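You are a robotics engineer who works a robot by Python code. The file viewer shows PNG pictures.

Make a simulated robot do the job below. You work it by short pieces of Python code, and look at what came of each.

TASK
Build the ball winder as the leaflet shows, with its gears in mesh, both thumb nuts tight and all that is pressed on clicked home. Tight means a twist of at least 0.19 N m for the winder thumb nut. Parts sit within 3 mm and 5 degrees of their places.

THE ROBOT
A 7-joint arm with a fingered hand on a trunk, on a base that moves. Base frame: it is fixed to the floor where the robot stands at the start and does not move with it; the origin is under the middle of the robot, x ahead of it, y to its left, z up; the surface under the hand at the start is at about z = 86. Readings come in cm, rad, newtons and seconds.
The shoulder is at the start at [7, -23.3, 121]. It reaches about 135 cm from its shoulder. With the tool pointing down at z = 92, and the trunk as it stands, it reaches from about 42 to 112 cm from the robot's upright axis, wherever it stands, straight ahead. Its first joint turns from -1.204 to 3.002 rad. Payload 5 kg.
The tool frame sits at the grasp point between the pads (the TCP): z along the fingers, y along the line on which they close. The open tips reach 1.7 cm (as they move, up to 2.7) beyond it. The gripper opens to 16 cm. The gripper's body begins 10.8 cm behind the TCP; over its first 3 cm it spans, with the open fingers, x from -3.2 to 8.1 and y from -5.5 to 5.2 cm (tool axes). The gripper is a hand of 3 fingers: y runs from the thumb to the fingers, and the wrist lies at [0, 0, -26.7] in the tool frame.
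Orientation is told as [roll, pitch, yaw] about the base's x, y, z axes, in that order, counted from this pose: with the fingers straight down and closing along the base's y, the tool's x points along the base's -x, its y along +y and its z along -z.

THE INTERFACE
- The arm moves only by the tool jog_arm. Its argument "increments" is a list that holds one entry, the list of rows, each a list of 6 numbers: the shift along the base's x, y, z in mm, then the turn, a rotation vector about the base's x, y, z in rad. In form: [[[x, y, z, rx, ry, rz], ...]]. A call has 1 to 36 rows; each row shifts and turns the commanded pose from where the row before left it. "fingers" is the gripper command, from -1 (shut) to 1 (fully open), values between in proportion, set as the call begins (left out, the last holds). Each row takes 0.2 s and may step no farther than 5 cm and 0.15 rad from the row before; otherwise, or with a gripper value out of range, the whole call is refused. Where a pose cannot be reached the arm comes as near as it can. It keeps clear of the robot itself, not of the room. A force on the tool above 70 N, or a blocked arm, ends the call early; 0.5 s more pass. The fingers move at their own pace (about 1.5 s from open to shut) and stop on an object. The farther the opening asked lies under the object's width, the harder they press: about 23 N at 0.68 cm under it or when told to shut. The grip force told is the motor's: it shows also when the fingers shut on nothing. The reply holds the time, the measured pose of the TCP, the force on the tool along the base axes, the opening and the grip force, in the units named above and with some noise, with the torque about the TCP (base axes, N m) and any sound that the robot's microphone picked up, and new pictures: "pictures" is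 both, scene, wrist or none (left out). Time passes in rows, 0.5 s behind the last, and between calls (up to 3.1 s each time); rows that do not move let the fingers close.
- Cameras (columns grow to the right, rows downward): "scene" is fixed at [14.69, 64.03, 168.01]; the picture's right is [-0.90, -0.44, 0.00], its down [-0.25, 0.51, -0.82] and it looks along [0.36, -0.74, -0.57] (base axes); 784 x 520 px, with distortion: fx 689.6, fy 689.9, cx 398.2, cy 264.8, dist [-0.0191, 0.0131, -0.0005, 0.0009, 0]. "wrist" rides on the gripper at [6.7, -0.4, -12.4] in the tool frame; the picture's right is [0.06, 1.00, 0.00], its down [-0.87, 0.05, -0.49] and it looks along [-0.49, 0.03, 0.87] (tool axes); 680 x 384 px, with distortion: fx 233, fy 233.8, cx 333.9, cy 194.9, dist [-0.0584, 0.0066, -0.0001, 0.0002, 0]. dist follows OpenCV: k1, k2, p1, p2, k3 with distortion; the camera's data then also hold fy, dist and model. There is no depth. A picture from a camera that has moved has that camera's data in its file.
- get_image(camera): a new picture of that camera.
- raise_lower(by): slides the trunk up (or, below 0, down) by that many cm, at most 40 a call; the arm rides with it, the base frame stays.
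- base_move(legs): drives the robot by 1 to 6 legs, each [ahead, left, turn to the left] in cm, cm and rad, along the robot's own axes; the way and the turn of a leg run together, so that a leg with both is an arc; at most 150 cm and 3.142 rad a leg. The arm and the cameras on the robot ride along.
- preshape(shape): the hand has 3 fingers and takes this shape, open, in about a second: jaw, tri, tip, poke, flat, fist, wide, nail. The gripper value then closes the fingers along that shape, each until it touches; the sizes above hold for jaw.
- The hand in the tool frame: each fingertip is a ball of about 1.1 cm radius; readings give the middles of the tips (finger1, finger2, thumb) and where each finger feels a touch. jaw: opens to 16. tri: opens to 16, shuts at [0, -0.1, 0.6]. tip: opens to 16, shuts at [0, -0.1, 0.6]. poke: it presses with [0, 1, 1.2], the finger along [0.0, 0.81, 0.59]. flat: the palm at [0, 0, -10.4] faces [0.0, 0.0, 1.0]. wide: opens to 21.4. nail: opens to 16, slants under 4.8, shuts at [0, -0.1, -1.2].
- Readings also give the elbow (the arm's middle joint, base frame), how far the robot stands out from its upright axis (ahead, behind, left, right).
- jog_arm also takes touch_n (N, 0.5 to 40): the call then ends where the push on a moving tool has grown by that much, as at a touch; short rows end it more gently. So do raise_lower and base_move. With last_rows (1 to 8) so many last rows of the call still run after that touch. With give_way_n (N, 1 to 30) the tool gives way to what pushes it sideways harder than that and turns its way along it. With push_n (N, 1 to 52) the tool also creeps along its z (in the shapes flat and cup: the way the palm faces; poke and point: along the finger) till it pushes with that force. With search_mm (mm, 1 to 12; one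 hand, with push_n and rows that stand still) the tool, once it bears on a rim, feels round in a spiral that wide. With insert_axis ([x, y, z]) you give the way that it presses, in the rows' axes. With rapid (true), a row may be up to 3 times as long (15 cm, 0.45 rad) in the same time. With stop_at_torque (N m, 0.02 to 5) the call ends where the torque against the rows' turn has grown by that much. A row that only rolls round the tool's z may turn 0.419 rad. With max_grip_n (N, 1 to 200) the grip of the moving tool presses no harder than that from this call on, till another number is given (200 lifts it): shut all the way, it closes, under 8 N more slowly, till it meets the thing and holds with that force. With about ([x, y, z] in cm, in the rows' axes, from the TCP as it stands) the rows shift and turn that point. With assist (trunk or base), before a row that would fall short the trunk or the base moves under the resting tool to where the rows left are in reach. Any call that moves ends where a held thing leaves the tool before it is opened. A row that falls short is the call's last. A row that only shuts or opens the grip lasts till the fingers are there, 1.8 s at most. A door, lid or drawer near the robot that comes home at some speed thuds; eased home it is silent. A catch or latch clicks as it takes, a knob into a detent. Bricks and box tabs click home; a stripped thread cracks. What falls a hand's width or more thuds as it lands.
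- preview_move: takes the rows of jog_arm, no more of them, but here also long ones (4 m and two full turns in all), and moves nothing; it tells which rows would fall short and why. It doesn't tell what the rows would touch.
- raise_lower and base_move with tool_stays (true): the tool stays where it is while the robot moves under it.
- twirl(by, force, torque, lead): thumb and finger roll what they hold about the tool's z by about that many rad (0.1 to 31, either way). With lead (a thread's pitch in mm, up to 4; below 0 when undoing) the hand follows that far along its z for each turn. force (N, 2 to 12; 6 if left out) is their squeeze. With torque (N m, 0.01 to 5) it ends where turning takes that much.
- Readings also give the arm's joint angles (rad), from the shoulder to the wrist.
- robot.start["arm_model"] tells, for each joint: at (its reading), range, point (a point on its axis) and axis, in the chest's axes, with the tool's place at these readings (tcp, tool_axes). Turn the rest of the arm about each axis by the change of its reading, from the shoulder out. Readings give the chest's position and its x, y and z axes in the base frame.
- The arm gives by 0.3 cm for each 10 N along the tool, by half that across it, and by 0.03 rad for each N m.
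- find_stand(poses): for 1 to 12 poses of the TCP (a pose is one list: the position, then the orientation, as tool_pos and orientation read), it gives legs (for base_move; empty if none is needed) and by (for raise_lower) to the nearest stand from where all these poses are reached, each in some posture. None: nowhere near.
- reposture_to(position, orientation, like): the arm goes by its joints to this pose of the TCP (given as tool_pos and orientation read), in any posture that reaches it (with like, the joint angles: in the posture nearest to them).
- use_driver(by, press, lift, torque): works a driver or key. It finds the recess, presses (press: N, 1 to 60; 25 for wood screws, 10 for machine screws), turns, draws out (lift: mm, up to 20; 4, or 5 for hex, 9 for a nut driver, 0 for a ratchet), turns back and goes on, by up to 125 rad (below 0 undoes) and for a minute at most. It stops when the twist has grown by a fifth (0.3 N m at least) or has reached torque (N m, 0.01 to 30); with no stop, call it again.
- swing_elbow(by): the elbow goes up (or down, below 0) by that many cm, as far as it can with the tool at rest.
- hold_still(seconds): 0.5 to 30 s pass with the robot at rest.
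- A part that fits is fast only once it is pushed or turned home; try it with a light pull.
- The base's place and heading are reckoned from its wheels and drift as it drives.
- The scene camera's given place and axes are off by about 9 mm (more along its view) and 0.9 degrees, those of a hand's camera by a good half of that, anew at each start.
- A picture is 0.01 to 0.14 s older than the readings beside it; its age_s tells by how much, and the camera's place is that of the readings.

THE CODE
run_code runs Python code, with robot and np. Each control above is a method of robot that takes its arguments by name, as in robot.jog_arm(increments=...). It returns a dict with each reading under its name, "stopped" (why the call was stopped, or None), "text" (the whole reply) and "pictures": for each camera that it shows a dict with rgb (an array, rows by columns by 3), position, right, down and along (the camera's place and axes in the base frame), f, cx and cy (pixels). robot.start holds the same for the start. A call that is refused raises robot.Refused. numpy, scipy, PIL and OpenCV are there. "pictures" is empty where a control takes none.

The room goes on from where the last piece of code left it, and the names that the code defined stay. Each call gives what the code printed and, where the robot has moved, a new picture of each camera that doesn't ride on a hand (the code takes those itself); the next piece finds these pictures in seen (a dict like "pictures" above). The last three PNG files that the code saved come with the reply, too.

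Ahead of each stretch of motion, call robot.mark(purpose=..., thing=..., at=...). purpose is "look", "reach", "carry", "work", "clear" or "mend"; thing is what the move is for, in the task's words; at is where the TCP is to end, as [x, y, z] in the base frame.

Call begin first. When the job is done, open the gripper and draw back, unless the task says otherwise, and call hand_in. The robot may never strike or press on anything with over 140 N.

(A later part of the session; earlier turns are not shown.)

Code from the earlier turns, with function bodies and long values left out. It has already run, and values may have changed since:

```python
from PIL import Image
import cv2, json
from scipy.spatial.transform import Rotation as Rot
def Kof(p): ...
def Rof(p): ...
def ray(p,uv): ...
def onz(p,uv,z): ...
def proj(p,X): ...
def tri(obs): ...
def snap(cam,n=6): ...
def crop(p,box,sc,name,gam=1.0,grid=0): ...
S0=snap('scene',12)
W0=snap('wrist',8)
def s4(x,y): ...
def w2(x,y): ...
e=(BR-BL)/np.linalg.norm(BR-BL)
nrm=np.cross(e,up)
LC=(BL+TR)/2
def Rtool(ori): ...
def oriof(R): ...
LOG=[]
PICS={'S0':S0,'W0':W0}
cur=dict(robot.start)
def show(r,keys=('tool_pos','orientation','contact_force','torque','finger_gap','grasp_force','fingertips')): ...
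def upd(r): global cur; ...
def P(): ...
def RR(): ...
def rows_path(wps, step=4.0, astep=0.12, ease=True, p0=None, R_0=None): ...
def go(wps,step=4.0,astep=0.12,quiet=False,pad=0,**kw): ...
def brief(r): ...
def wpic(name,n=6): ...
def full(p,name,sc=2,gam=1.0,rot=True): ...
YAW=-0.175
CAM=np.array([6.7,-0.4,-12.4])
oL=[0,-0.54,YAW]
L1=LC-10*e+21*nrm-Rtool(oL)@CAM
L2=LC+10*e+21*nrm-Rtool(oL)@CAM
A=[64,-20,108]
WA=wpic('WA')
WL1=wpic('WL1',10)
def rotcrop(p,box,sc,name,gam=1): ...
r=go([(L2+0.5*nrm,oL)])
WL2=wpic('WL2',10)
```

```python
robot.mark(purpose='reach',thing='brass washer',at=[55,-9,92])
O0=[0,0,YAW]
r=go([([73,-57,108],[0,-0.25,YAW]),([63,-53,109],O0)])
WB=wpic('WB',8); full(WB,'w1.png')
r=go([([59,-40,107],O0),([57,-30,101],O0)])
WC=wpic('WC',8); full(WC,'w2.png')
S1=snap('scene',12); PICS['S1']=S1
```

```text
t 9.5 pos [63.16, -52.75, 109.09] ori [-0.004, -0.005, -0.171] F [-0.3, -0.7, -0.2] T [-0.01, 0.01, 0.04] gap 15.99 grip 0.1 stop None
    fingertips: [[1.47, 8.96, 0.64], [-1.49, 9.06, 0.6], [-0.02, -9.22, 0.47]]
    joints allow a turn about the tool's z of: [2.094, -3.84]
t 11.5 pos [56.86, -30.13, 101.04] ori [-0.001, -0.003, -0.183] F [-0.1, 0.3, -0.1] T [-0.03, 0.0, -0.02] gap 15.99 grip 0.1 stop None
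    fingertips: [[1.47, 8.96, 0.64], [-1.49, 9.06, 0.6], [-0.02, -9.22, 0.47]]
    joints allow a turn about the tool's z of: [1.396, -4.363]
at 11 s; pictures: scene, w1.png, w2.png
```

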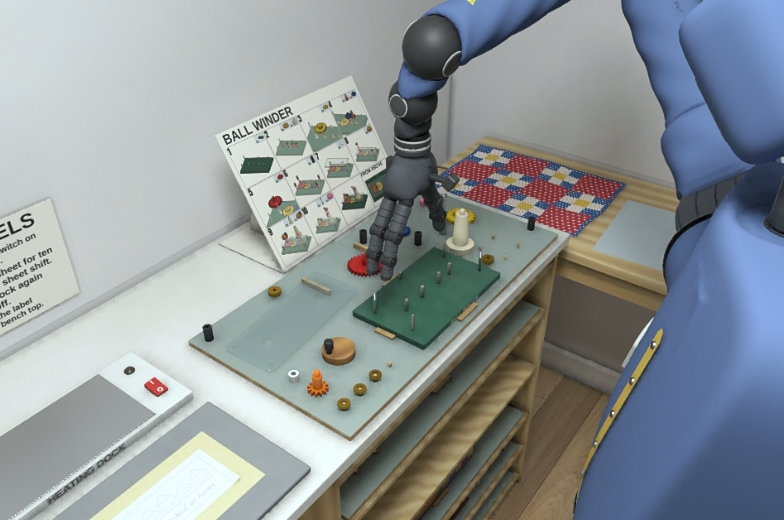

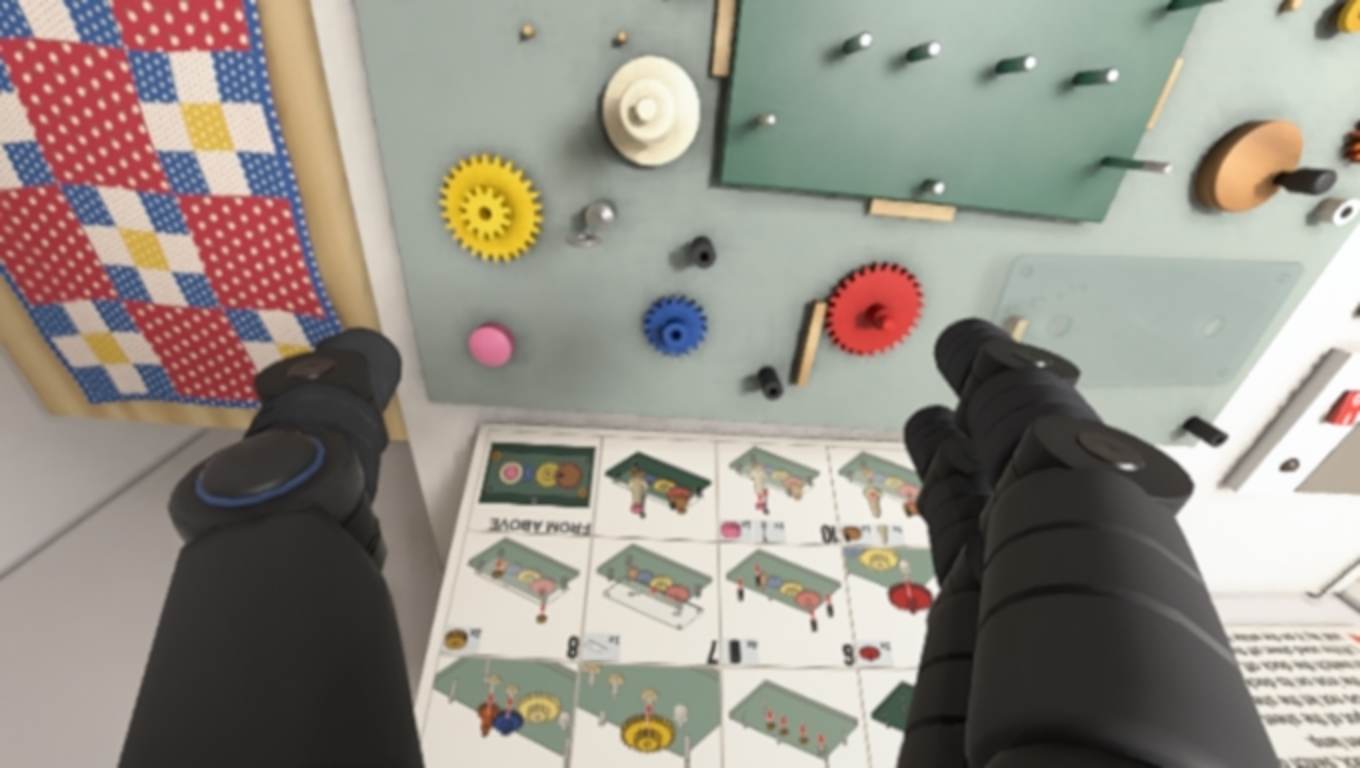

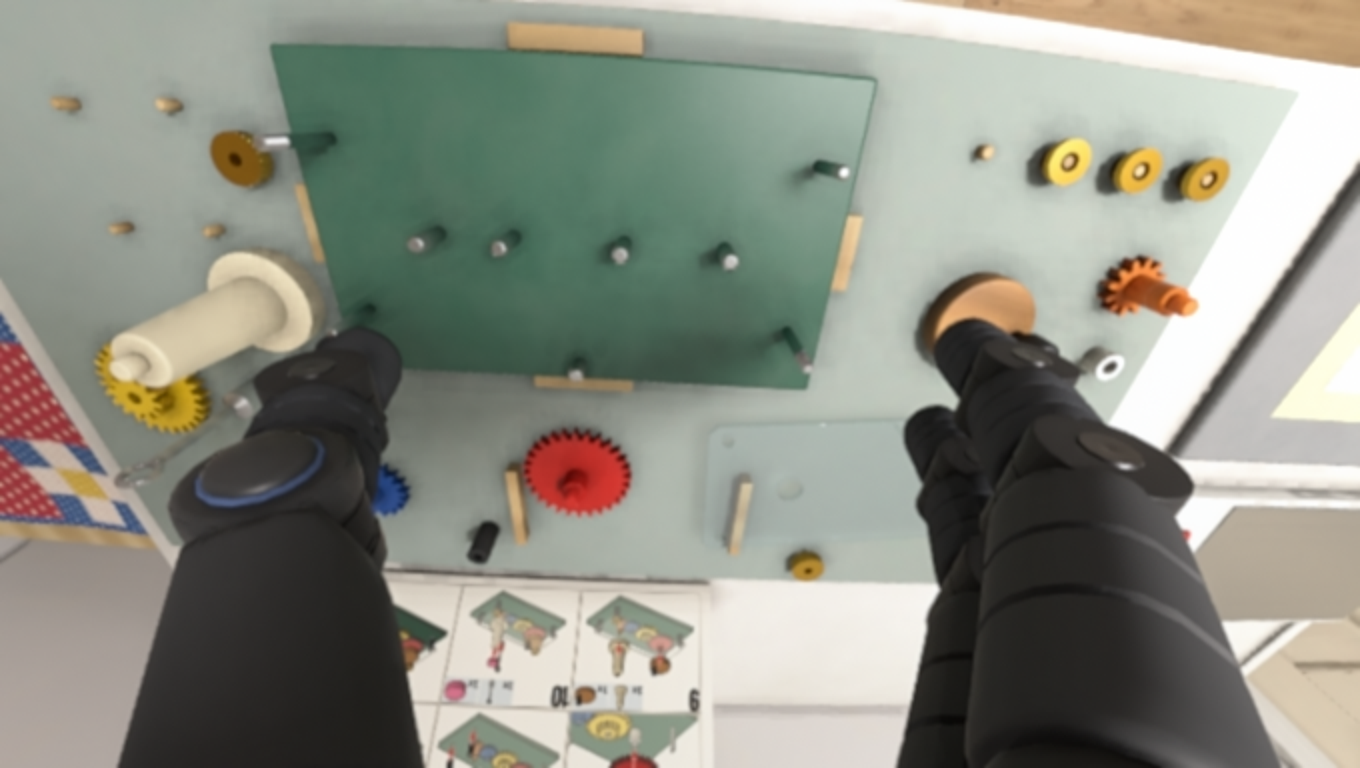

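```python
from scipy.optimize import least_squares
OBS={}
def add(name,**kw):
    d=OBS.setdefault(name,{})
    for k,v in kw.items(): d[k]=np.array(s4(*v) if k.startswith('S') else w2(*v))
add('ax1',S0=(946,958),WA=(520,88),WB=(1110,76),WC=(729,261))
add('ax2',S0=(1009,904),WA=(422,83),WB=(1029,63),WC=(620,256))
add('ax3',S0=(1074,849),WA=(317,79),WB=(933,49),WC=(499,249))
add('ax4',S0=(1117,813),WA=(247,76),WB=(864,40),WC=(416,244))
add('gst',S0=(920,849),WA=(412,209),WB=(936,188),WC=(576,373),W0=(107,91))
add('sBL',S0=(819,937),WA=(591,185),WB=(1166,167),WC=(808,368),W0=(228,78))
add('sFL',S0=(971,1019),WC=(844,173))
add('sFR',S0=(1243,764),WC=(260,143))
add('sBR',S0=(1098,728),WA=(188,161),WB=(769,120))
add('bBL',S0=(734,1005),WA=(632,231),WB=(1104,221),WC=(807,389),W0=(313,142))
add('bBR',S0=(1057,747),WA=(229,210),WB=(722,183))
add('bFL',S0=(1016,1141),WC=(875,79))
add('bFR',S0=(1321,852),WC=(272,45))
add('white',S0=(494,1252),W0=(563,164),WA=(921,213),WB=(1346,211),WC=(1108,367))
add('knob',S0=(634,1125),W0=(455,118),WA=(830,185),WB=(1325,181))
add('nut1',S0=(418,919),WA=(671,425),WC=(807,569))
add('nut2',S0=(1272,789),WC=(235,159))
add('w1',S0=(696,1369),WA=(989,13),WC=(1208,180))
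add('w2',S0=(760,1310),WC=(1141,172))
add('w3',S0=(821,1256),WC=(1070,162))
add('pink',S0=(1026,558),WA=(120,359),WB=(490,346))
add('blue',S0=(916,655),WA=(256,349),WB=(675,335))
add('yel',WA=(42,247),WB=(485,214),WC=(135,399))
add('conetop',S0=(1168,598),WB=(644,110),WC=(122,368))
add('tBL',S0=(77,1130),W0=(577,406))
add('tFL',S0=(722,1510),WC=(1298,92))
add('tBR',S0=(1000,508),WA=(106,406),WB=(429,401))
add('blk1',S0=(773,683),W0=(70,274),WB=(771,391),WC=(479,557))
add('blk2',S0=(992,691),WA=(231,283),WB=(704,256))
add('blk4',S0=(148,1062),W0=(548,395),WA=(861,447),WB=(1220,439))
add('peg',S0=(879,1213),WC=(987,153),WB=(1295,4))
add('cH1',S0=(391,1128),W0=(504,274),WA=(826,334),WB=(1213,326))
add('cH2',S0=(594,946),WA=(636,337),WB=(1060,325),WC=(789,487))
def mosaic(items,name,h=12,sc=8,cols=8,gam=1.0):
    # items: (pic,uv,label[,extra uv list])
    from PIL import ImageDraw
    n=len(items); W=(2*h)*sc; rows=(n+cols-1)//cols
    out=Image.new('RGB',(W*min(cols,n),W*rows))
    for i,it in enumerate(items):
        p,uv,lab=it[:3]
        M=np.array([[1/sc,0,uv[0]-(W-1)/2/sc],[0,1/sc,uv[1]-(W-1)/2/sc]])
        im=cv2.warpAffine(p['rgb'].astype(np.float32),M,(W,W),flags=cv2.INTER_CUBIC|cv2.WARP_INVERSE_MAP)
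        im=Image.fromarray(np.clip(255*(np.clip(im,0,255)/255)**gam,0,255).astype(np.uint8)); d=ImageDraw.Draw(im); c=(W-1)/2
        if len(it)==3:
            d.line([c-5,c,c+5,c],fill=(255,0,0)); d.line([c,c-5,c,c+5],fill=(255,0,0))
        else:
            for q in it[3]:
                x,y=(np.array(q)-uv)*sc+c; d.ellipse([x-1,y-1,x+1,y+1],fill=(255,0,255))
        d.text((3,3),lab,fill=(255,255,0)); out.paste(im,((i%cols)*W,(i//cols)*W))
    out.save(name)
def camcorr(name,x,per=None):
    p=dict(PICS[name]); R=Rof(p)
    if name.startswith('S'):
        Rn=Rot.from_rotvec(x[9:12]).as_matrix()@R; pos=p['position']+x[6:9]
    else:
        Rn=Rot.from_rotvec(x[3:6]).as_matrix()@R; pos=p['position']+R.T@x[0:3]
        if per is not None:
            pos=pos+per[:3]; Rn=Rot.from_rotvec(per[3:]).as_matrix()@Rn
    p['position']=pos; p['right'],p['down'],p['along']=Rn; return p
def BA(extra=None,sig=0.4,verbose=True,perpos=0.03,perrot=0.0015):
    names=list(OBS); cams=sorted({c for n in names for c in OBS[n]}); wc=[c for c in cams if c[0]=='W']
    X0=np.array([tri([(camcorr(c,CAL),uv) for c,uv in OBS[n].items()])[0] for n in names])
    idx={c:([i for i,n in enumerate(names) if c in OBS[n]],np.array([OBS[n][c] for n in names if c in OBS[n]])) for c in cams}
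    def f(x,ret=False):
        per=x[12:12+6*len(wc)].reshape(-1,6); X=x[12+6*len(wc):].reshape(-1,3); r=[]; rr={}
        for c in cams:
            p=camcorr(c,x,per[wc.index(c)] if c in wc else None); ii,uv=idx[c]; d=proj(p,X[ii])-uv; r.append(d.ravel()/sig); rr[c]=(ii,d)
        r+= [x[0:3]/0.35,x[3:6]/0.006,x[6:9]/0.7,x[9:12]/0.01,(per[:,:3]/perpos).ravel(),(per[:,3:]/perrot).ravel()]
        if extra: r.append(extra(x,dict(zip(names,X))))
        return rr if ret else np.concatenate(r)
    s=least_squares(f,np.r_[CAL,np.zeros(6*len(wc)),X0.ravel()],loss='soft_l1',x_scale='jac')
    x=s.x; X=dict(zip(names,x[12+6*len(wc):].reshape(-1,3))); rr=f(x,True)
    cov=np.linalg.inv(s.jac.T@s.jac); sd=np.sqrt(np.diag(cov))[:12]
    if verbose:
        print('cal',np.round(x[:3],3),np.round(x[3:6]*1000,1),np.round(x[6:9],2),np.round(x[9:12]*1000,1)); print('sd',np.round(sd[:3],3),np.round(sd[3:6]*1000,1))
        for c in cams:
            ii,d=rr[c]; print(c,len(ii),'rms',np.sqrt((d**2).mean()).round(2),[(names[i],np.round(e,1).tolist()) for i,e in zip(ii,d) if np.hypot(*e)>0.9], (np.round(x[12+6*wc.index(c):18+6*wc.index(c)]*[10,10,10,1000,1000,1000],1) if c in wc else ''))
    return x[:12],X,{c:x[12+6*i:18+6*i] for i,c in enumerate(wc)}
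CAL=np.zeros(12)
CAL,PTS,PER=BA()
for k,v in PTS.items(): print(k,v)
for _ in range(3): print(robot.get_image(camera='wrist')['pictures']['wrist']['position'])
```

```text
cal [ 0.24 -0.09  0.14] [ 8.8 -2.8  0.1] [-0.14  0.27 -0.89] [-4.2 -8.5  3. ]
sd [0.38 0.3  0.34] [4.2 2.  1.9]
S0 32 rms 0.34 [('sBL', [-0.0, -1.6]), ('blk4', [0.1, 1.2])] 
W0 9 rms 0.5 [('gst', [0.2, -1.2]), ('knob', [-0.7, -0.7]), ('cH1', [0.9, 0.3])] [-0.1  0.  -0.  -1.1 -0.8 -0.8]
WA 21 rms 0.37 [('knob', [1.4, 0.8])] [ 0.3 -0.1 -0.   0.9  0.   1.5]
WB 22 rms 0.2 [] [-0.  -0.1 -0.1  0.4  1.7 -0.3]
WC 23 rms 0.32 [('blk1', [-1.5, -0.3])] [-0.1  0.3  0.2  0.  -0.7 -0.1]
ax1 [ 56.12 -26.72  91.58]
ax2 [ 55.23 -31.72  91.7 ]
ax3 [ 54.23 -37.21  91.71]
ax4 [ 53.51 -41.    91.7 ]
gst [ 61.57 -35.41  90.56]
sBL [ 60.95 -23.53  93.68]
sFL [ 52.7  -21.96  92.65]
sFR [ 48.59 -44.62  93.83]
sBR [ 56.84 -46.26  92.59]
bBL [ 64.89 -22.24  89.11]
bBR [ 60.12 -48.71  89.26]
bFL [ 49.33 -19.48  88.9 ]
bFR [ 44.57 -45.94  89.01]
white [65.59 -3.53 89.08]
knob [ 62.79 -10.22  91.75]
nut1 [ 81.61 -21.54  88.91]
nut2 [ 48.65 -50.11  89.08]
w1 [55.09 -1.55 88.91]
w2 [54.38 -5.5  88.95]
w3 [53.63 -9.4  88.9 ]
pink [ 69.97 -67.14  88.85]
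blue [ 70.11 -52.73  89.94]
yel [ 60.32 -64.27  89.74]
conetop [ 55.78 -52.79  97.09]
tBL [87.52 -3.45 87.38]
tFL [51.38  3.18 87.49]
tBR [ 74.9  -74.58  87.76]
blk1 [ 75.22 -45.78  90.68]
blk2 [ 64.43 -50.25  90.73]
blk4 [84.54 -5.46 90.57]
peg [ 52.96 -13.36  88.28]
cH1 [74.37 -8.84 88.34]
cH2 [ 72.65 -23.16  89.15]
[ 50.19 -29.2  113.41]
[ 50.19 -29.2  113.41]
[ 50.19 -29.2  113.41]
at 11 s; pictures: none, as the robot has not moved
```

```python
crop(S1,(275,325,405,420),11,'a.png',0.9)
crop(WC,(470,50,630,210),9,'b.png',0.9)
crop(S1,(340,185,545,305),7,'c.png',0.9)
```

```text
at 11 s; pictures: a.png, b.png, c.png
```

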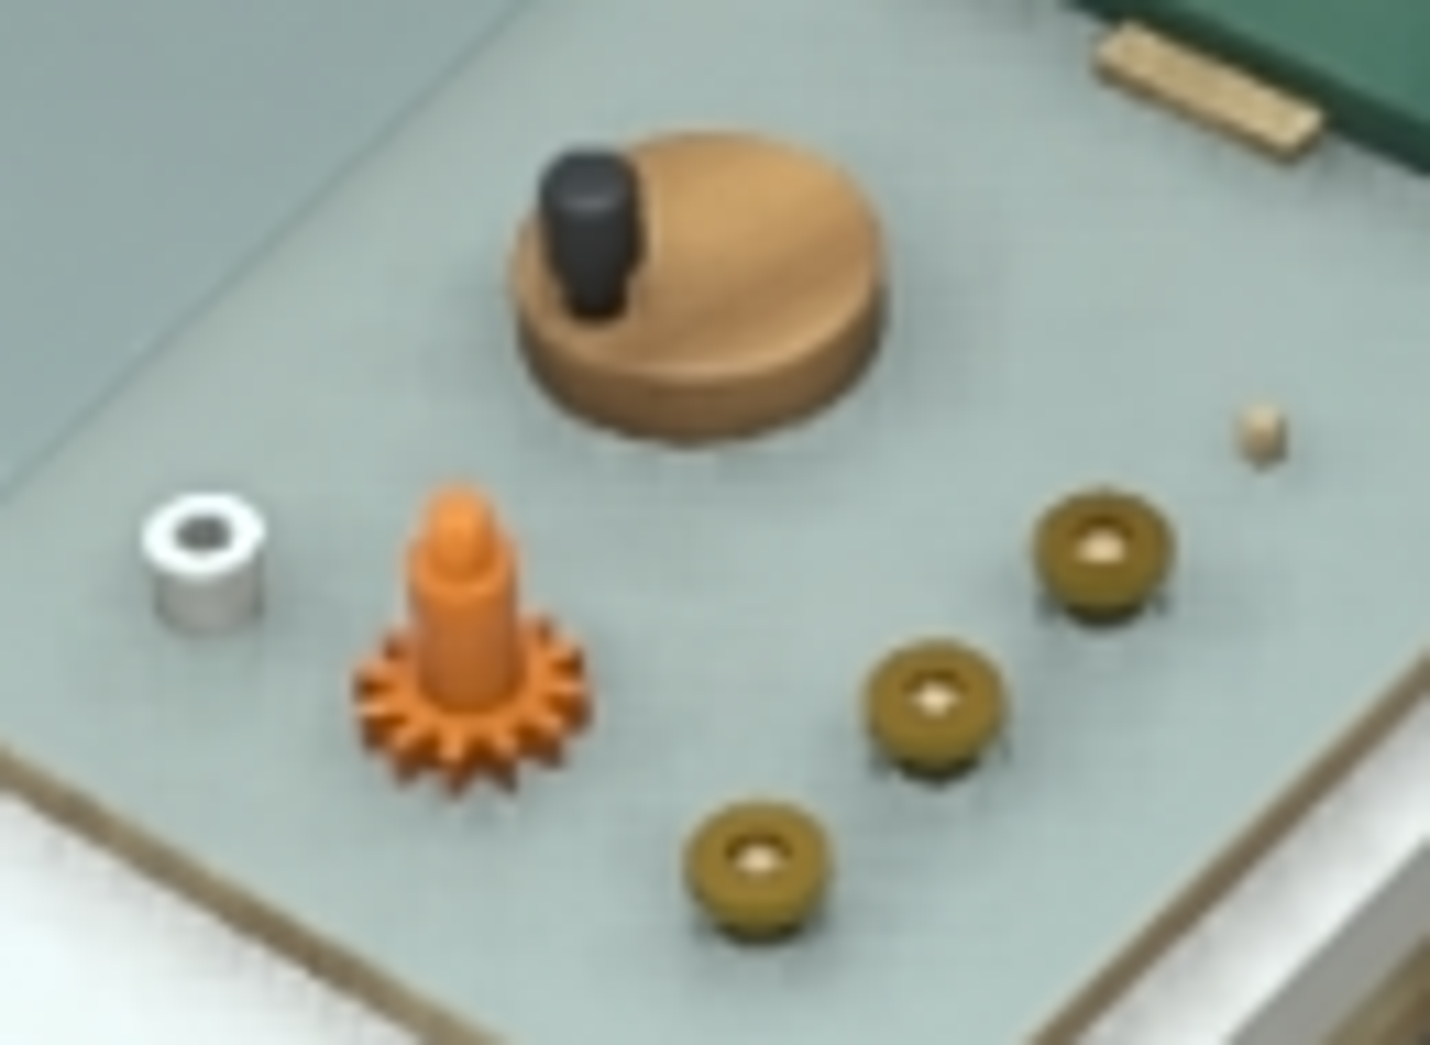

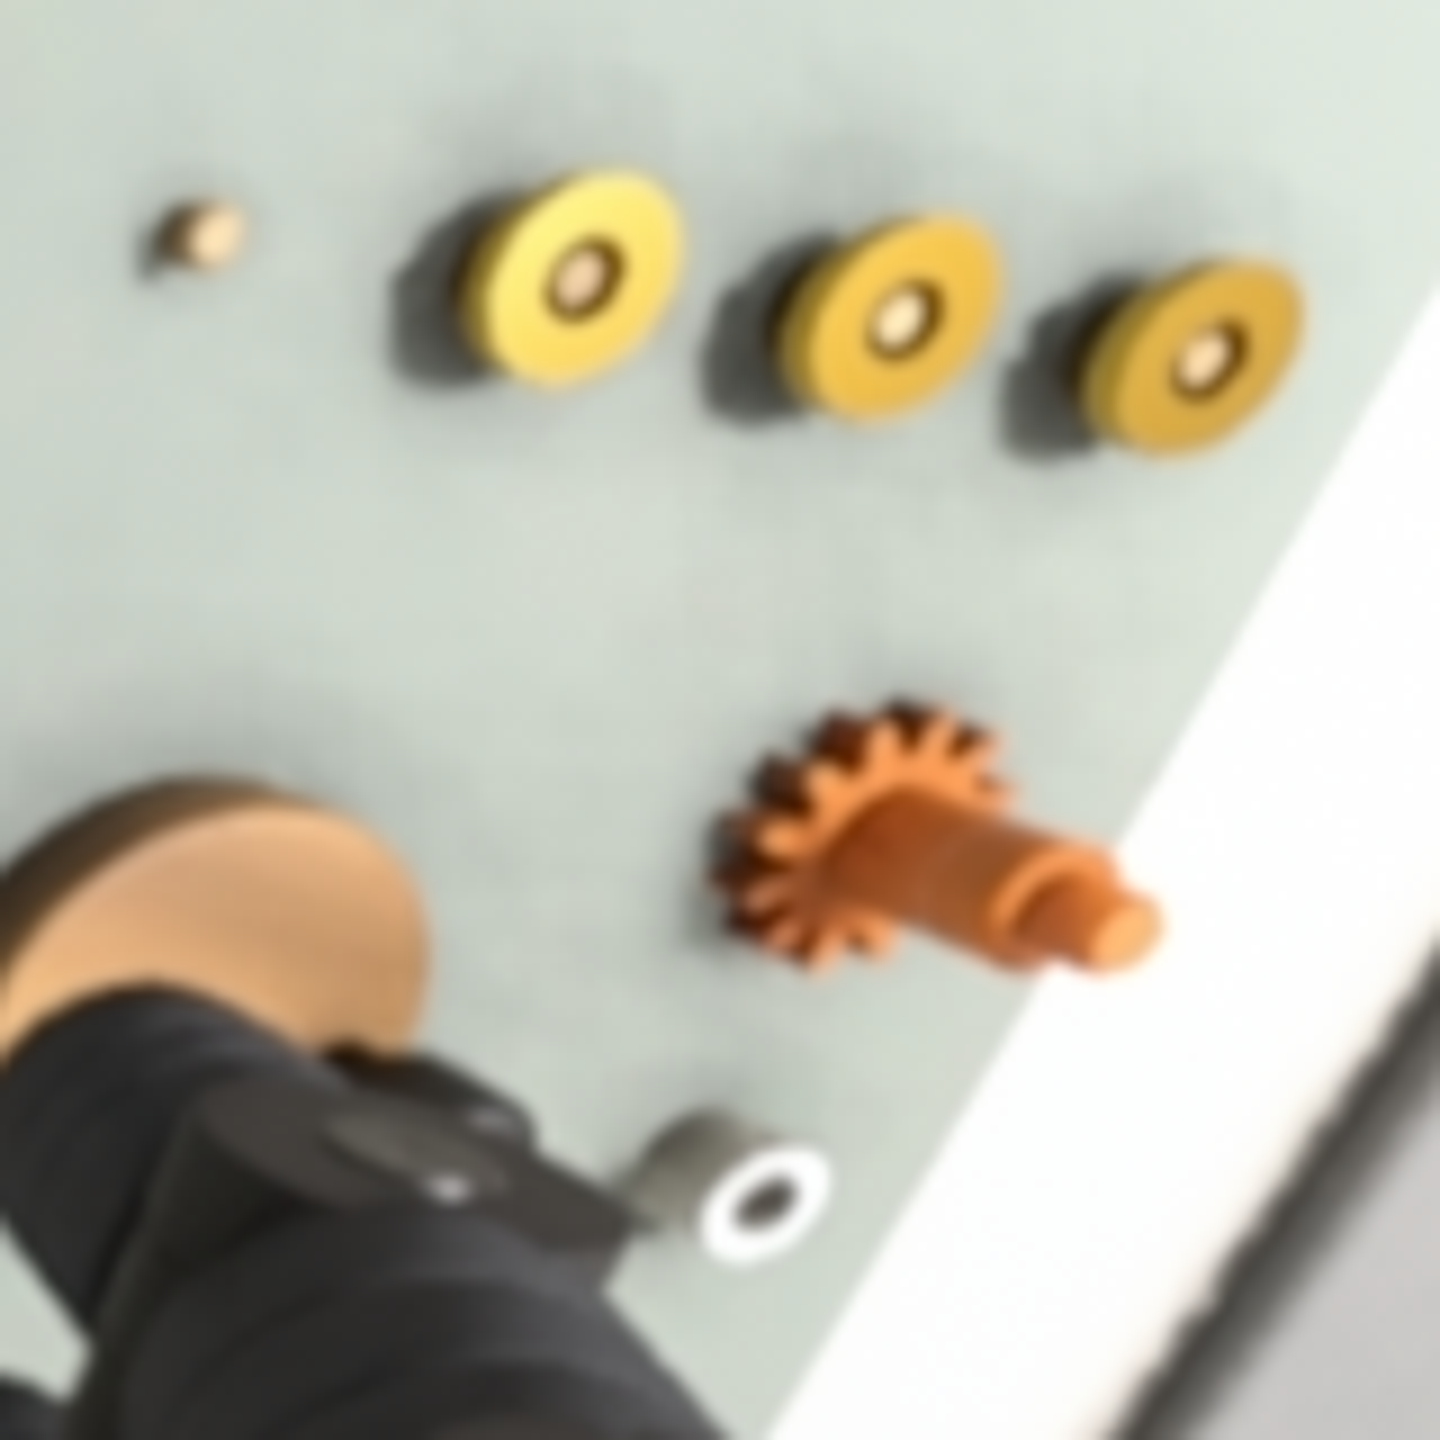

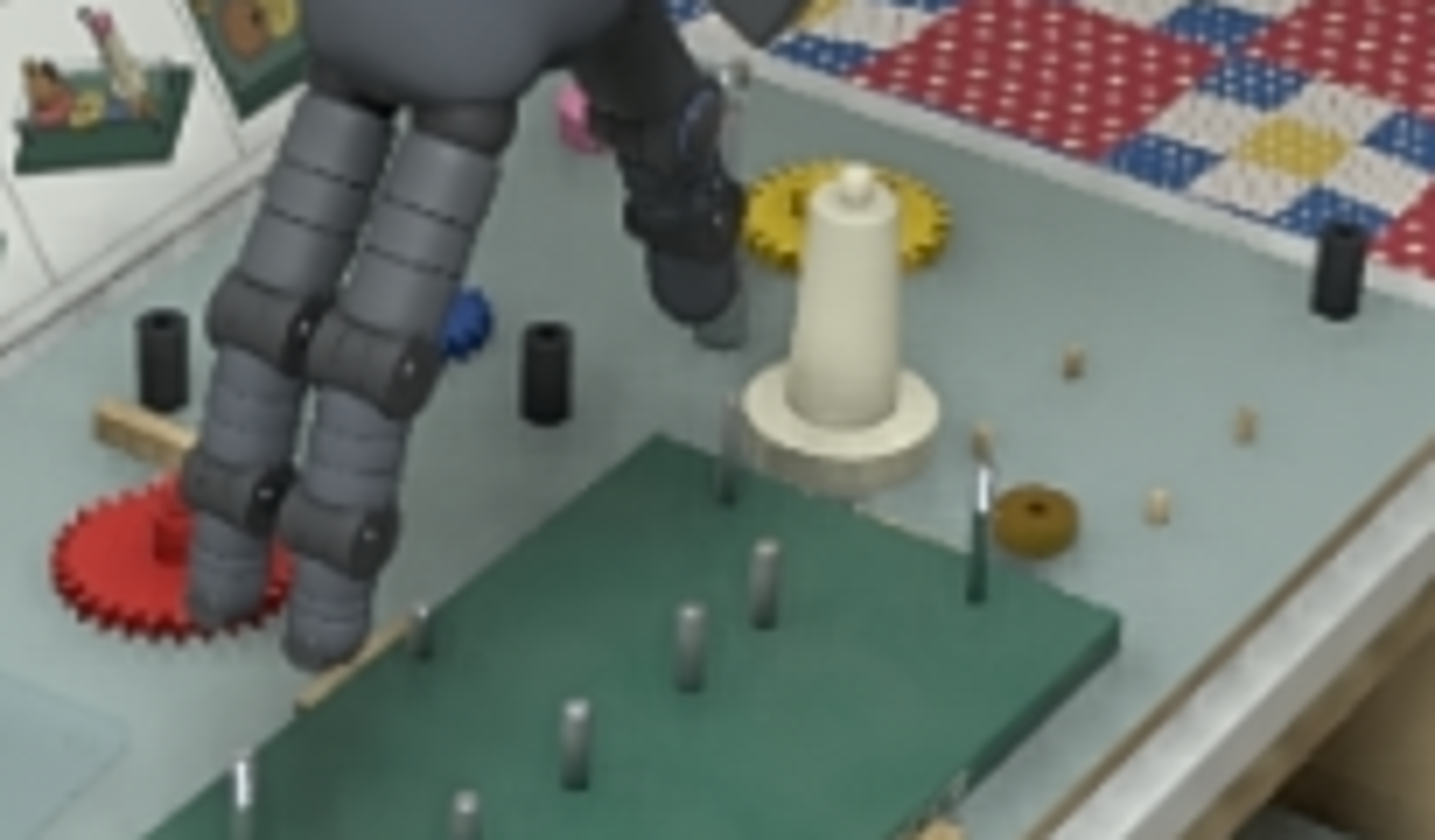

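```python
r=upd(robot.preshape(shape='tip')); brief(r)
Y1=YAW+np.pi/2; O1=[0,0,Y1]
print(robot.preview_move(increments=[rows_path([([54,-17,99],[0,0,0.9]),([53.6,-9.4,95],O1),([53.6,-9.4,89],O1),([53.5,-41,90],O1)])])['text'])
def gapcmd(g): return float(np.clip(-1+2*g/16.0,-1,1))
r=go([([53.6,-14,97],O1)],fingers=gapcmd(5.0),astep=0.14)
WD=wpic('WD',8); full(WD,'w1.png')
S2=snap('scene',8); crop(S2,(270,220,470,420),6,'a.png',0.8)
```

```text
t 12.4 pos [56.86, -30.11, 101.05] ori [0.004, 0.0, -0.178] F [0.1, -0.6, -0.5] T [0.02, -0.02, 0.0] gap 15.99 grip 0.0 stop None
    fingertips: [[1.47, 8.96, 0.64], [-1.49, 9.06, 0.6], [-0.02, -9.22, 0.47]]
every row is in reach
fingertips at the last pose, as now bent (base frame): [[44.3, -41.0, 89.3], [44.8, -38.0, 89.3], [62.5, -42.7, 89.4]]
t 15.4 pos [53.6, -14.09, 96.93] ori [-0.005, 0.0, 1.392] F [0.4, 0.0, 0.2] T [0.01, 0.0, 0.02] gap 5.14 grip 0.0 stop None
    fingertips: [[1.57, 3.52, 0.63], [-1.47, 3.5, 0.64], [-0.01, -3.73, 0.48]]
    joints allow a turn about the tool's z of: [2.618, -3.316]
at 15 s; pictures: scene, w1.png, a.png
```

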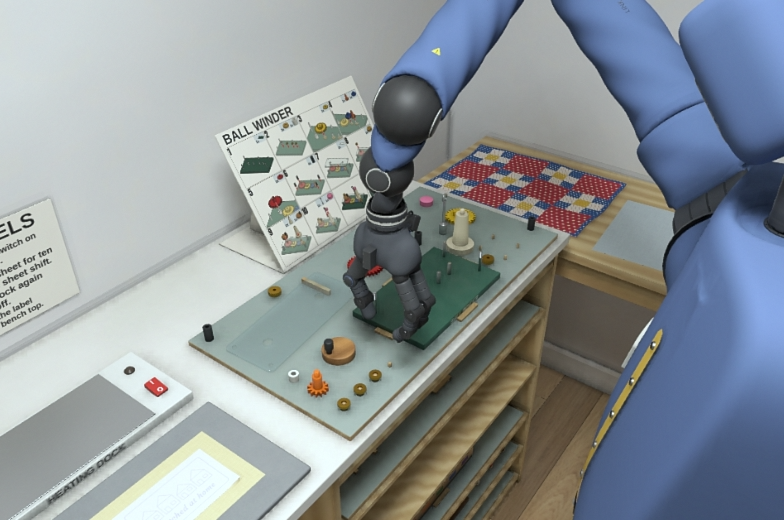

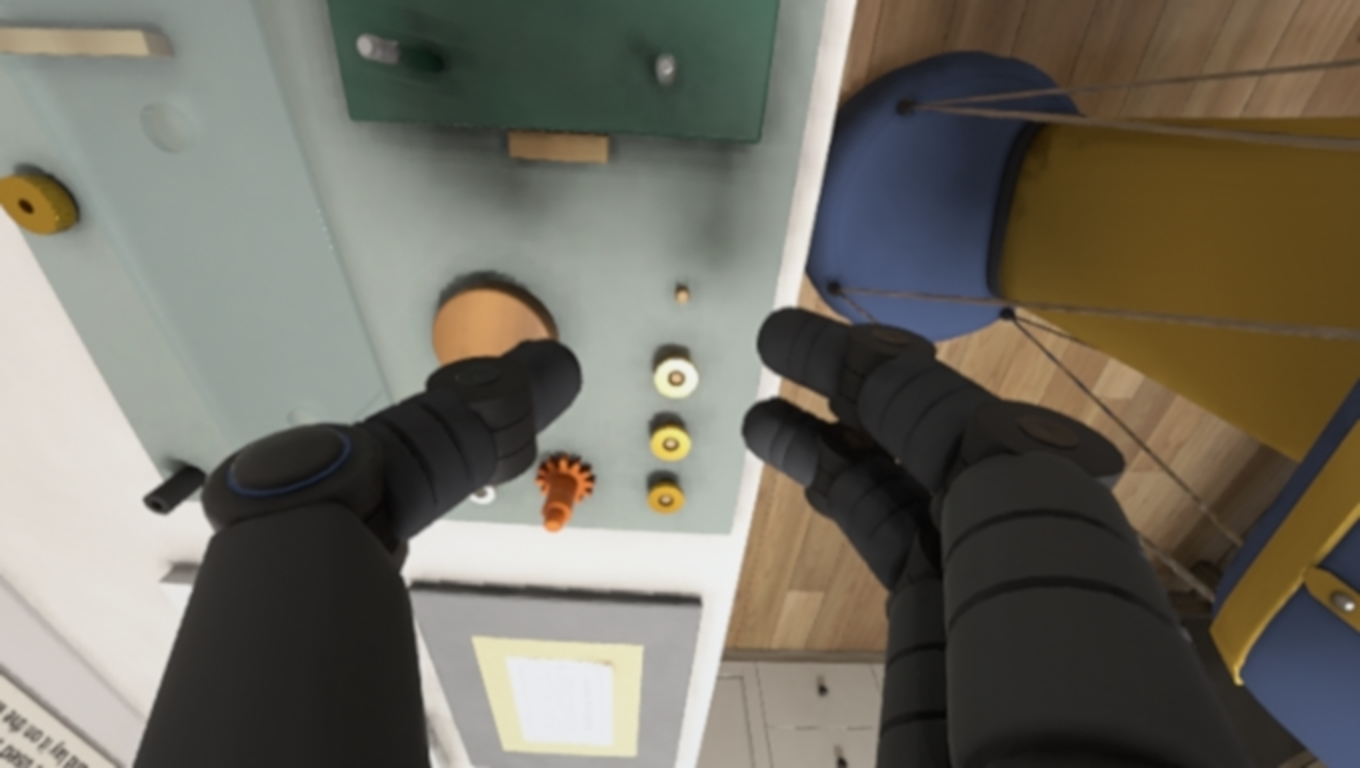

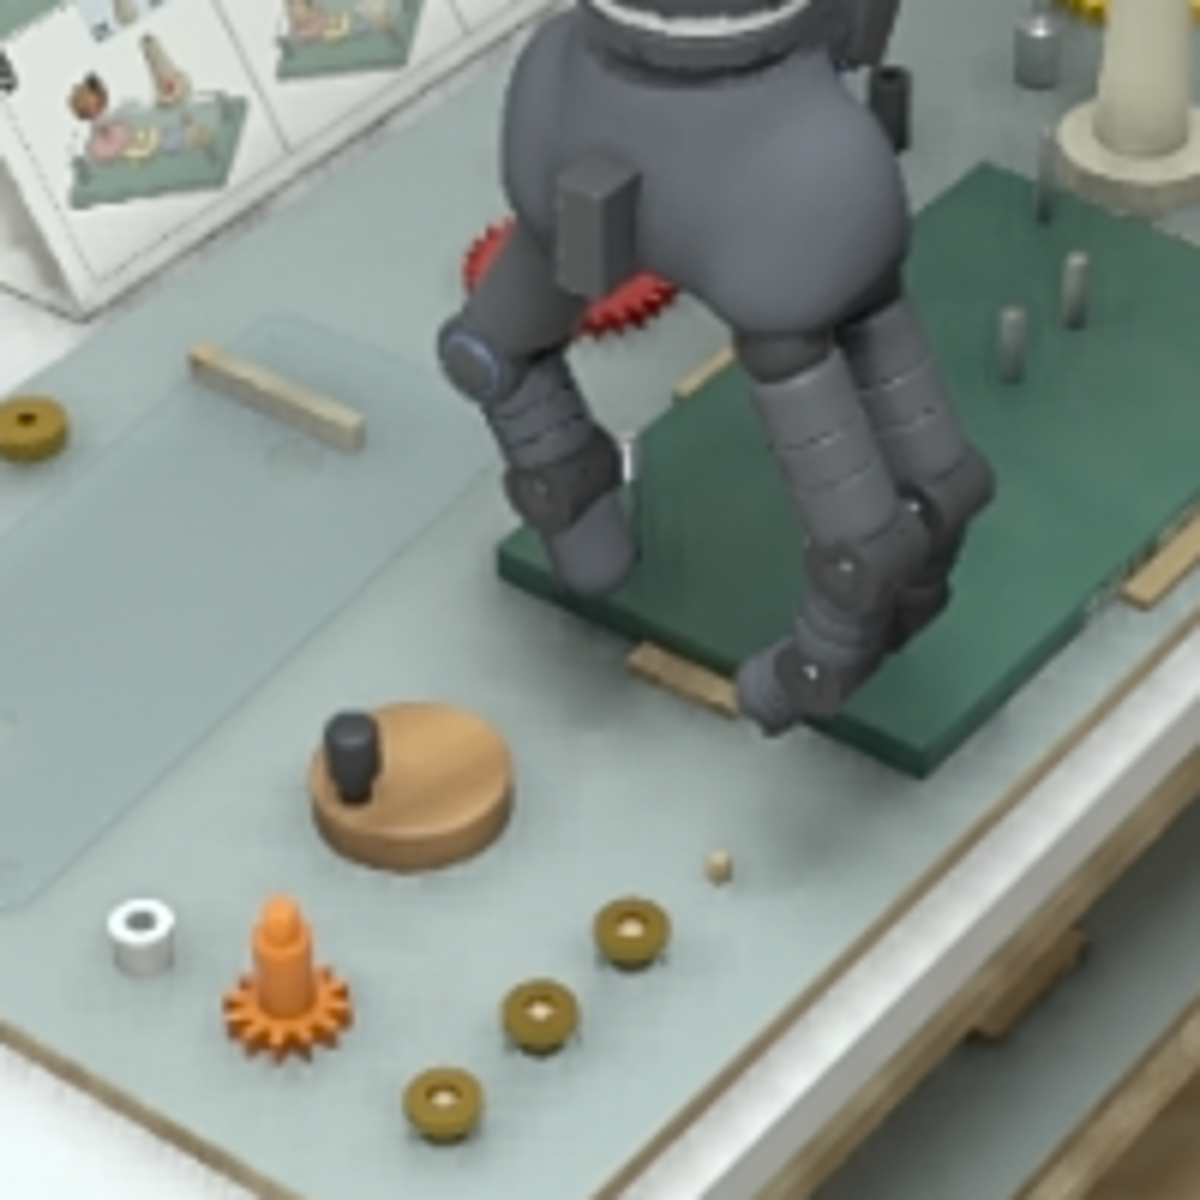

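```python
add('w1',WD=(666,499)); add('w2',WD=(671,443)); add('w3',WD=(676,378)); add('peg',WD=(682,296)); add('nut1',WD=(25,206)); add('sBL',WD=(367,46)); add('sFL',WD=(665,65))
add('bBL',WD=(350,119)); add('bFL',WD=(760,139)); add('tFL',WD=(729,533)); add('cH2',WD=(166,127)); add('blk4',WD=(155,503)); add('white',WD=(481,493))
add('otop',S0=(588,1243),WD=(553,522),WC=(1190,307),WA=(966,134))
CAL,PTS,PER=BA()
items=[(PICS[c],uv,n+' '+c) for n in ['ax1','ax2','ax3','ax4','w1','w2','w3','white','sBL','sFL','bBL','bFL','nut1'] for c,uv in OBS[n].items()]
mosaic(items,'m.png',h=10,sc=9,cols=8)
```

```text
cal [-0.05 -0.14  0.16] [10.4 -3.1 -0.5] [-0.24 -0.06 -0.95] [-4.4 -7.8  1.6]
sd [0.05 0.18 0.31] [1.9 1.6 1.8]
S0 33 rms 0.31 [('sBL', [-0.2, -1.3]), ('bBL', [-1.0, -0.4])] 
W0 9 rms 0.57 [('gst', [0.1, -1.2]), ('bBL', [-0.6, 0.8]), ('knob', [-0.9, -0.9])] [-0.2  0.  -0.  -1.4 -0.3 -1.4]
WA 22 rms 0.41 [('knob', [1.4, 0.7])] [ 0.4 -0.1 -0.   1.   0.4  1. ]
WB 22 rms 0.2 [] [-0.  -0.1 -0.1  0.1  1.7 -0.5]
WC 24 rms 0.33 [('blk1', [-1.5, -0.3])] [-0.1  0.4  0.1  0.4 -0.7 -0. ]
WD 14 rms 0.46 [('white', [-0.4, -1.4]), ('otop', [0.6, 1.5])] [ 0.   0.   0.   0.  -0.8  0.7]
at 15 s; pictures: m.png
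```

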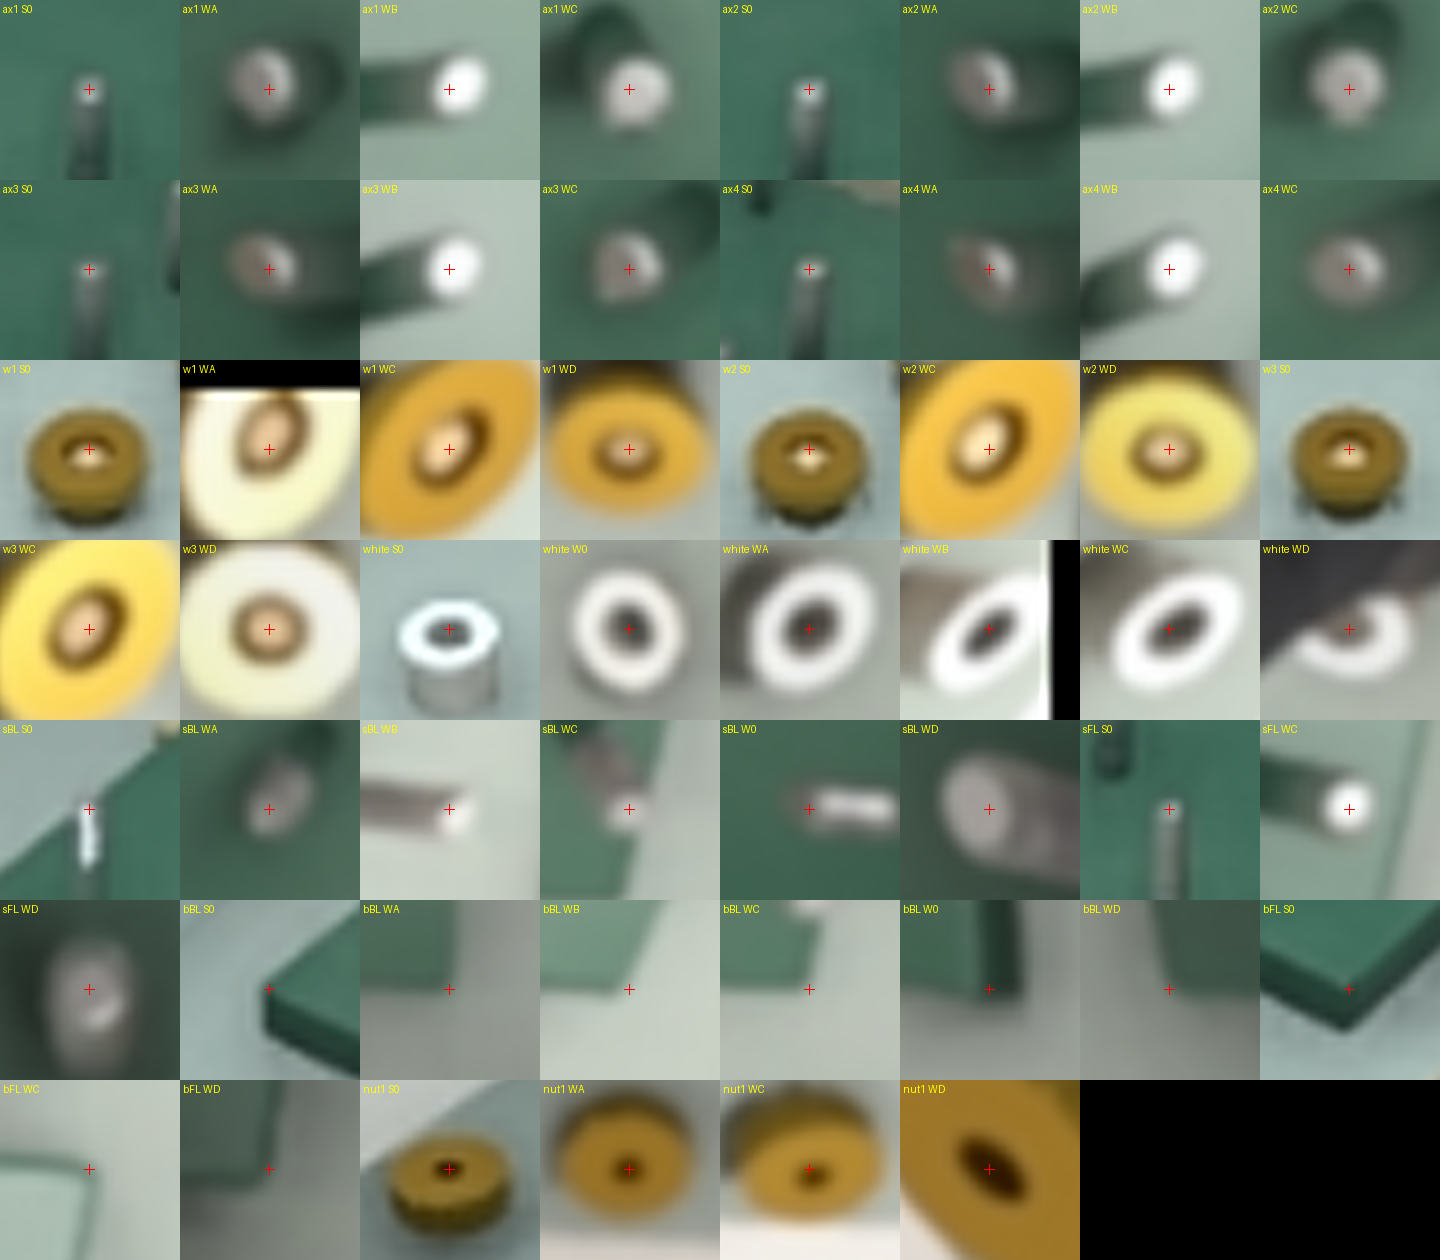

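```python
cor=[(0,1),(-6,-5),(11,-4),(8,1),(0,2),(-7,-4),(4,-3),(-3,-4),(0,0),(-7,-3),(5,-3),(-3,-2),(0,0),(-8,-2),(6,-2),(-5,0),(-1,1),(3,-14),(2,-1),(-1,4),(0,0),(0,-4),(-2,4),(0,0),(-2,-1),(0,1),(-1,4),(0,0),(1,-1),(0,3),(8,1),(0,0),(-2,-8),(-5,6),(3,3),(-3,3),(-2,-2),(-12,-6),(0,1),(-2,-3),(-2,-8),(-8,-2),(3,2),(-10,6),(0,3),(-12,10),(7,10),(-5,3),(10,-12),(-2,15),(0,0),(-1,0),(3,6),(4,0)]
for it,c in zip(items,cor):
    n,cam=it[2].split(); OBS[n][cam]=OBS[n][cam]+np.array(c)/9
del OBS['white']['WD']
CAL,PTS,PER=BA()
def cc(name): return camcorr(name,CAL,PER.get(name))
def sphere_sil(p,C,r,n=40):
    d=C-p['position']; D=np.linalg.norm(d); d=d/D; a=np.cross(d,[0.3,0.5,0.8]); a/=np.linalg.norm(a); b=np.cross(d,a)
    t=np.linspace(0,2*np.pi,n,endpoint=False); rr=r*np.sqrt(1-(r/D)**2)
    return proj(p,C-d*r*r/D+rr*(np.outer(np.cos(t),a)+np.outer(np.sin(t),b)))
its=[]
for nm in ['WC','WD']:
    p=cc(nm)
    for t in p['tips']:
        C=p['tp']+Rtool(p['ori'])@t; its.append((p,proj(p,C)[0],nm,sphere_sil(p,C,1.1)))
mosaic(its,'m.png',h=30,sc=7,cols=3,gam=0.7)
for k in ['ax1','ax2','ax3','ax4','w1','w2','w3','white','bBL','bFL','tFL','tBL']: print(k,PTS[k])
```

```text
cal [ 0.01 -0.08  0.18] [ 8.  -2.7  0.2] [-0.25 -0.19 -0.69] [-2.3 -7.4  3.3]
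sd [0.05 0.18 0.31] [1.9 1.6 1.8]
S0 33 rms 0.29 [] 
W0 9 rms 0.61 [('gst', [0.1, -1.2]), ('bBL', [1.0, 0.1]), ('knob', [-1.4, -1.0])] [-0.1  0.  -0.  -1.3 -0.8 -1.7]
WA 22 rms 0.35 [('knob', [1.3, 0.4])] [ 0.3 -0.1 -0.3  1.7  0.7  0.5]
WB 22 rms 0.23 [] [-0.  -0.2 -0.1  0.4  1.2 -0.4]
WC 24 rms 0.33 [('blk1', [-1.5, -0.3])] [-0.   0.3  0.2 -0.1 -0.5  0.1]
WD 13 rms 0.4 [('bBL', [-0.6, -0.8]), ('otop', [0.2, 1.5])] [ 0.   0.   0.2 -0.1 -0.7  1.4]
ax1 [ 56.06 -26.91  91.7 ]
ax2 [ 55.17 -31.95  91.75]
ax3 [ 54.18 -37.43  91.78]
ax4 [ 53.47 -41.2   91.79]
w1 [55.02 -1.82 88.94]
w2 [54.3  -5.79 88.98]
w3 [53.59 -9.69 88.92]
white [65.57 -3.74 89.09]
bBL [ 64.94 -22.47  89.04]
bFL [ 49.25 -19.66  88.95]
tFL [51.36  2.88 87.51]
tBL [87.43 -3.66 87.46]
at 15 s; pictures: m.png
```

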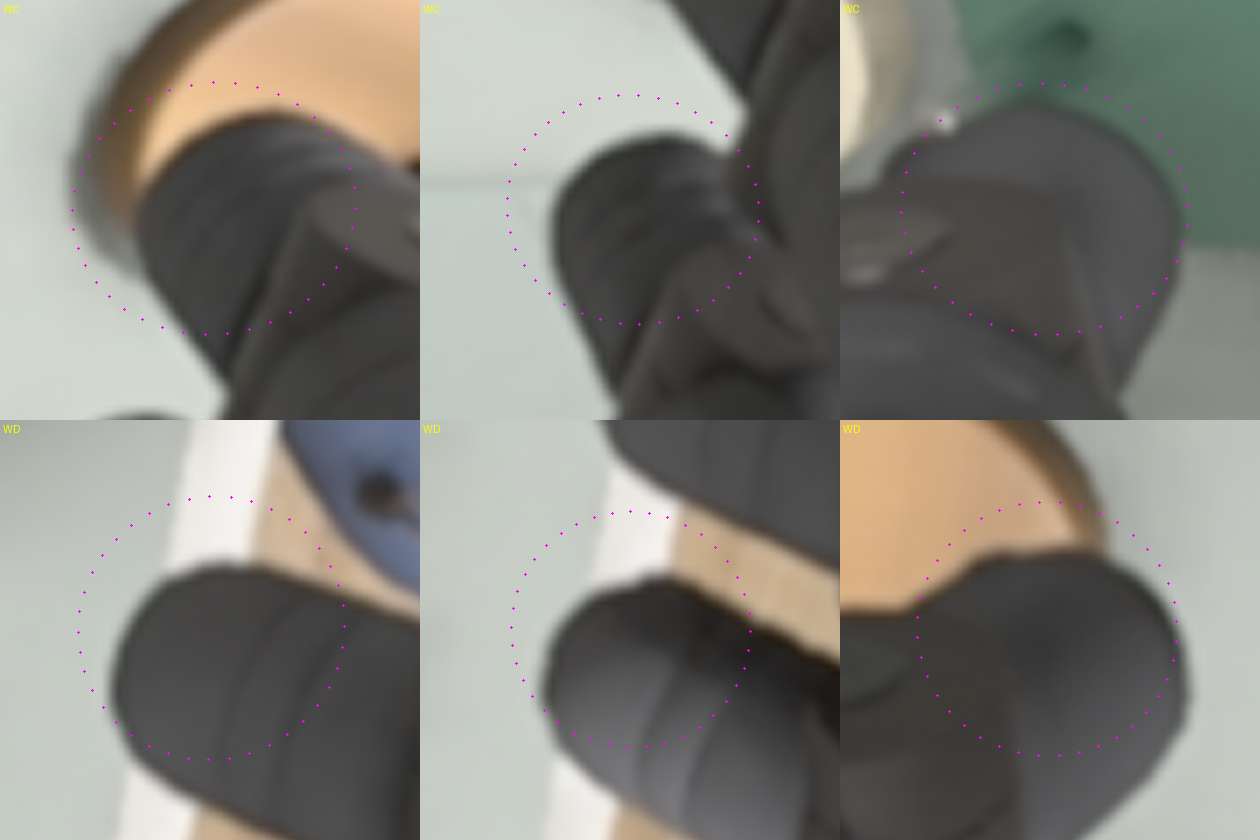

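```python
for n,p in PICS.items():
    if n[0]=='W':
        Rt=Rtool(p['ori']); print(n,Rt.T@(p['position']-p['tp']),np.round(Rot.from_matrix(Rof(p)@Rt).as_rotvec(),4),p['ori'], np.round(PER.get(n,np.zeros(6))[:3],2))
g=robot.get_image(camera='wrist'); print(g['text'],g['taken'])
import glob,os; print(os.listdir('.'))
```

```text
W0 [  6.72  -0.35 -12.5 ] [ 0.41  0.39 -1.47] [0. 0. 0.] [-0.01  0.   -0.  ]
WA [  6.71  -0.3  -12.55] [ 0.41  0.39 -1.47] [ 0.   -0.1  -0.17] [ 0.03 -0.01 -0.03]
WL1 [  6.48  -0.37 -12.53] [ 0.41  0.38 -1.47] [ 0.   -0.54 -0.18] [0. 0. 0.]
WL2 [  6.63  -0.41 -12.5 ] [ 0.41  0.38 -1.47] [ 0.   -0.54 -0.18] [0. 0. 0.]
WB [  6.72  -0.35 -12.62] [ 0.41  0.39 -1.47] [-0.   -0.01 -0.17] [-0.   -0.02 -0.01]
WC [  6.69  -0.31 -12.39] [ 0.41  0.39 -1.47] [-0.   -0.   -0.18] [-0.    0.03  0.02]
WD [  6.56  -0.32 -12.41] [ 0.41  0.39 -1.47] [-0.01  0.    1.39] [0.   0.   0.02]
taken 
['now.json', '.link', 's0.png', 'w2.png', '.new', 'a.png', '.mark', 'c.png', 'w.png', '.shown', 's1.png', 'printed.txt', 'w0.png', 'pics', 'w1.png', 'm.png', 'b.png']
at 15 s; pictures: none, as the robot has not moved
```

```python
RCT=Rot.from_matrix([Rof(p)@Rtool(p['ori']) for n,p in PICS.items() if n[0]=='W']).mean().as_matrix()
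CAMT=np.array([6.67,-0.36,-12.45]); print(RCT)
def toolpose(p):
    R=Rof(p).T@RCT; u,_,vt=np.linalg.svd(R); R=u@vt
    return p['position']-R@CAMT,R
def scam(p):
    PICS['Stmp']=p; return camcorr('Stmp',CAL)
its=[]
for nm,S in [('WC',S1),('WD',S2)]:
    p=cc(nm); tp,Rt=toolpose(PICS[nm]); s=scam(S); print(tp,oriof(Rt))
    for t in p['tips']:
        C=tp+Rt@t; its.append((p,proj(p,C)[0],nm,sphere_sil(p,C,1.1)))
    for t in p['tips']:
        C=tp+Rt@t; its.append((s,proj(s,C)[0],nm,sphere_sil(s,C,1.1,20)))
mosaic(its,'m.png',h=24,sc=7,cols=3,gam=0.7)
```

```text
[[ 0.06  1.   -0.  ]
 [-0.87  0.05 -0.49]
 [-0.49  0.03  0.87]]
[ 56.83 -30.09 100.97] [-0.   -0.   -0.18]
[ 53.6  -13.98  96.89] [-0.01  0.    1.39]
at 15 s; pictures: m.png
```

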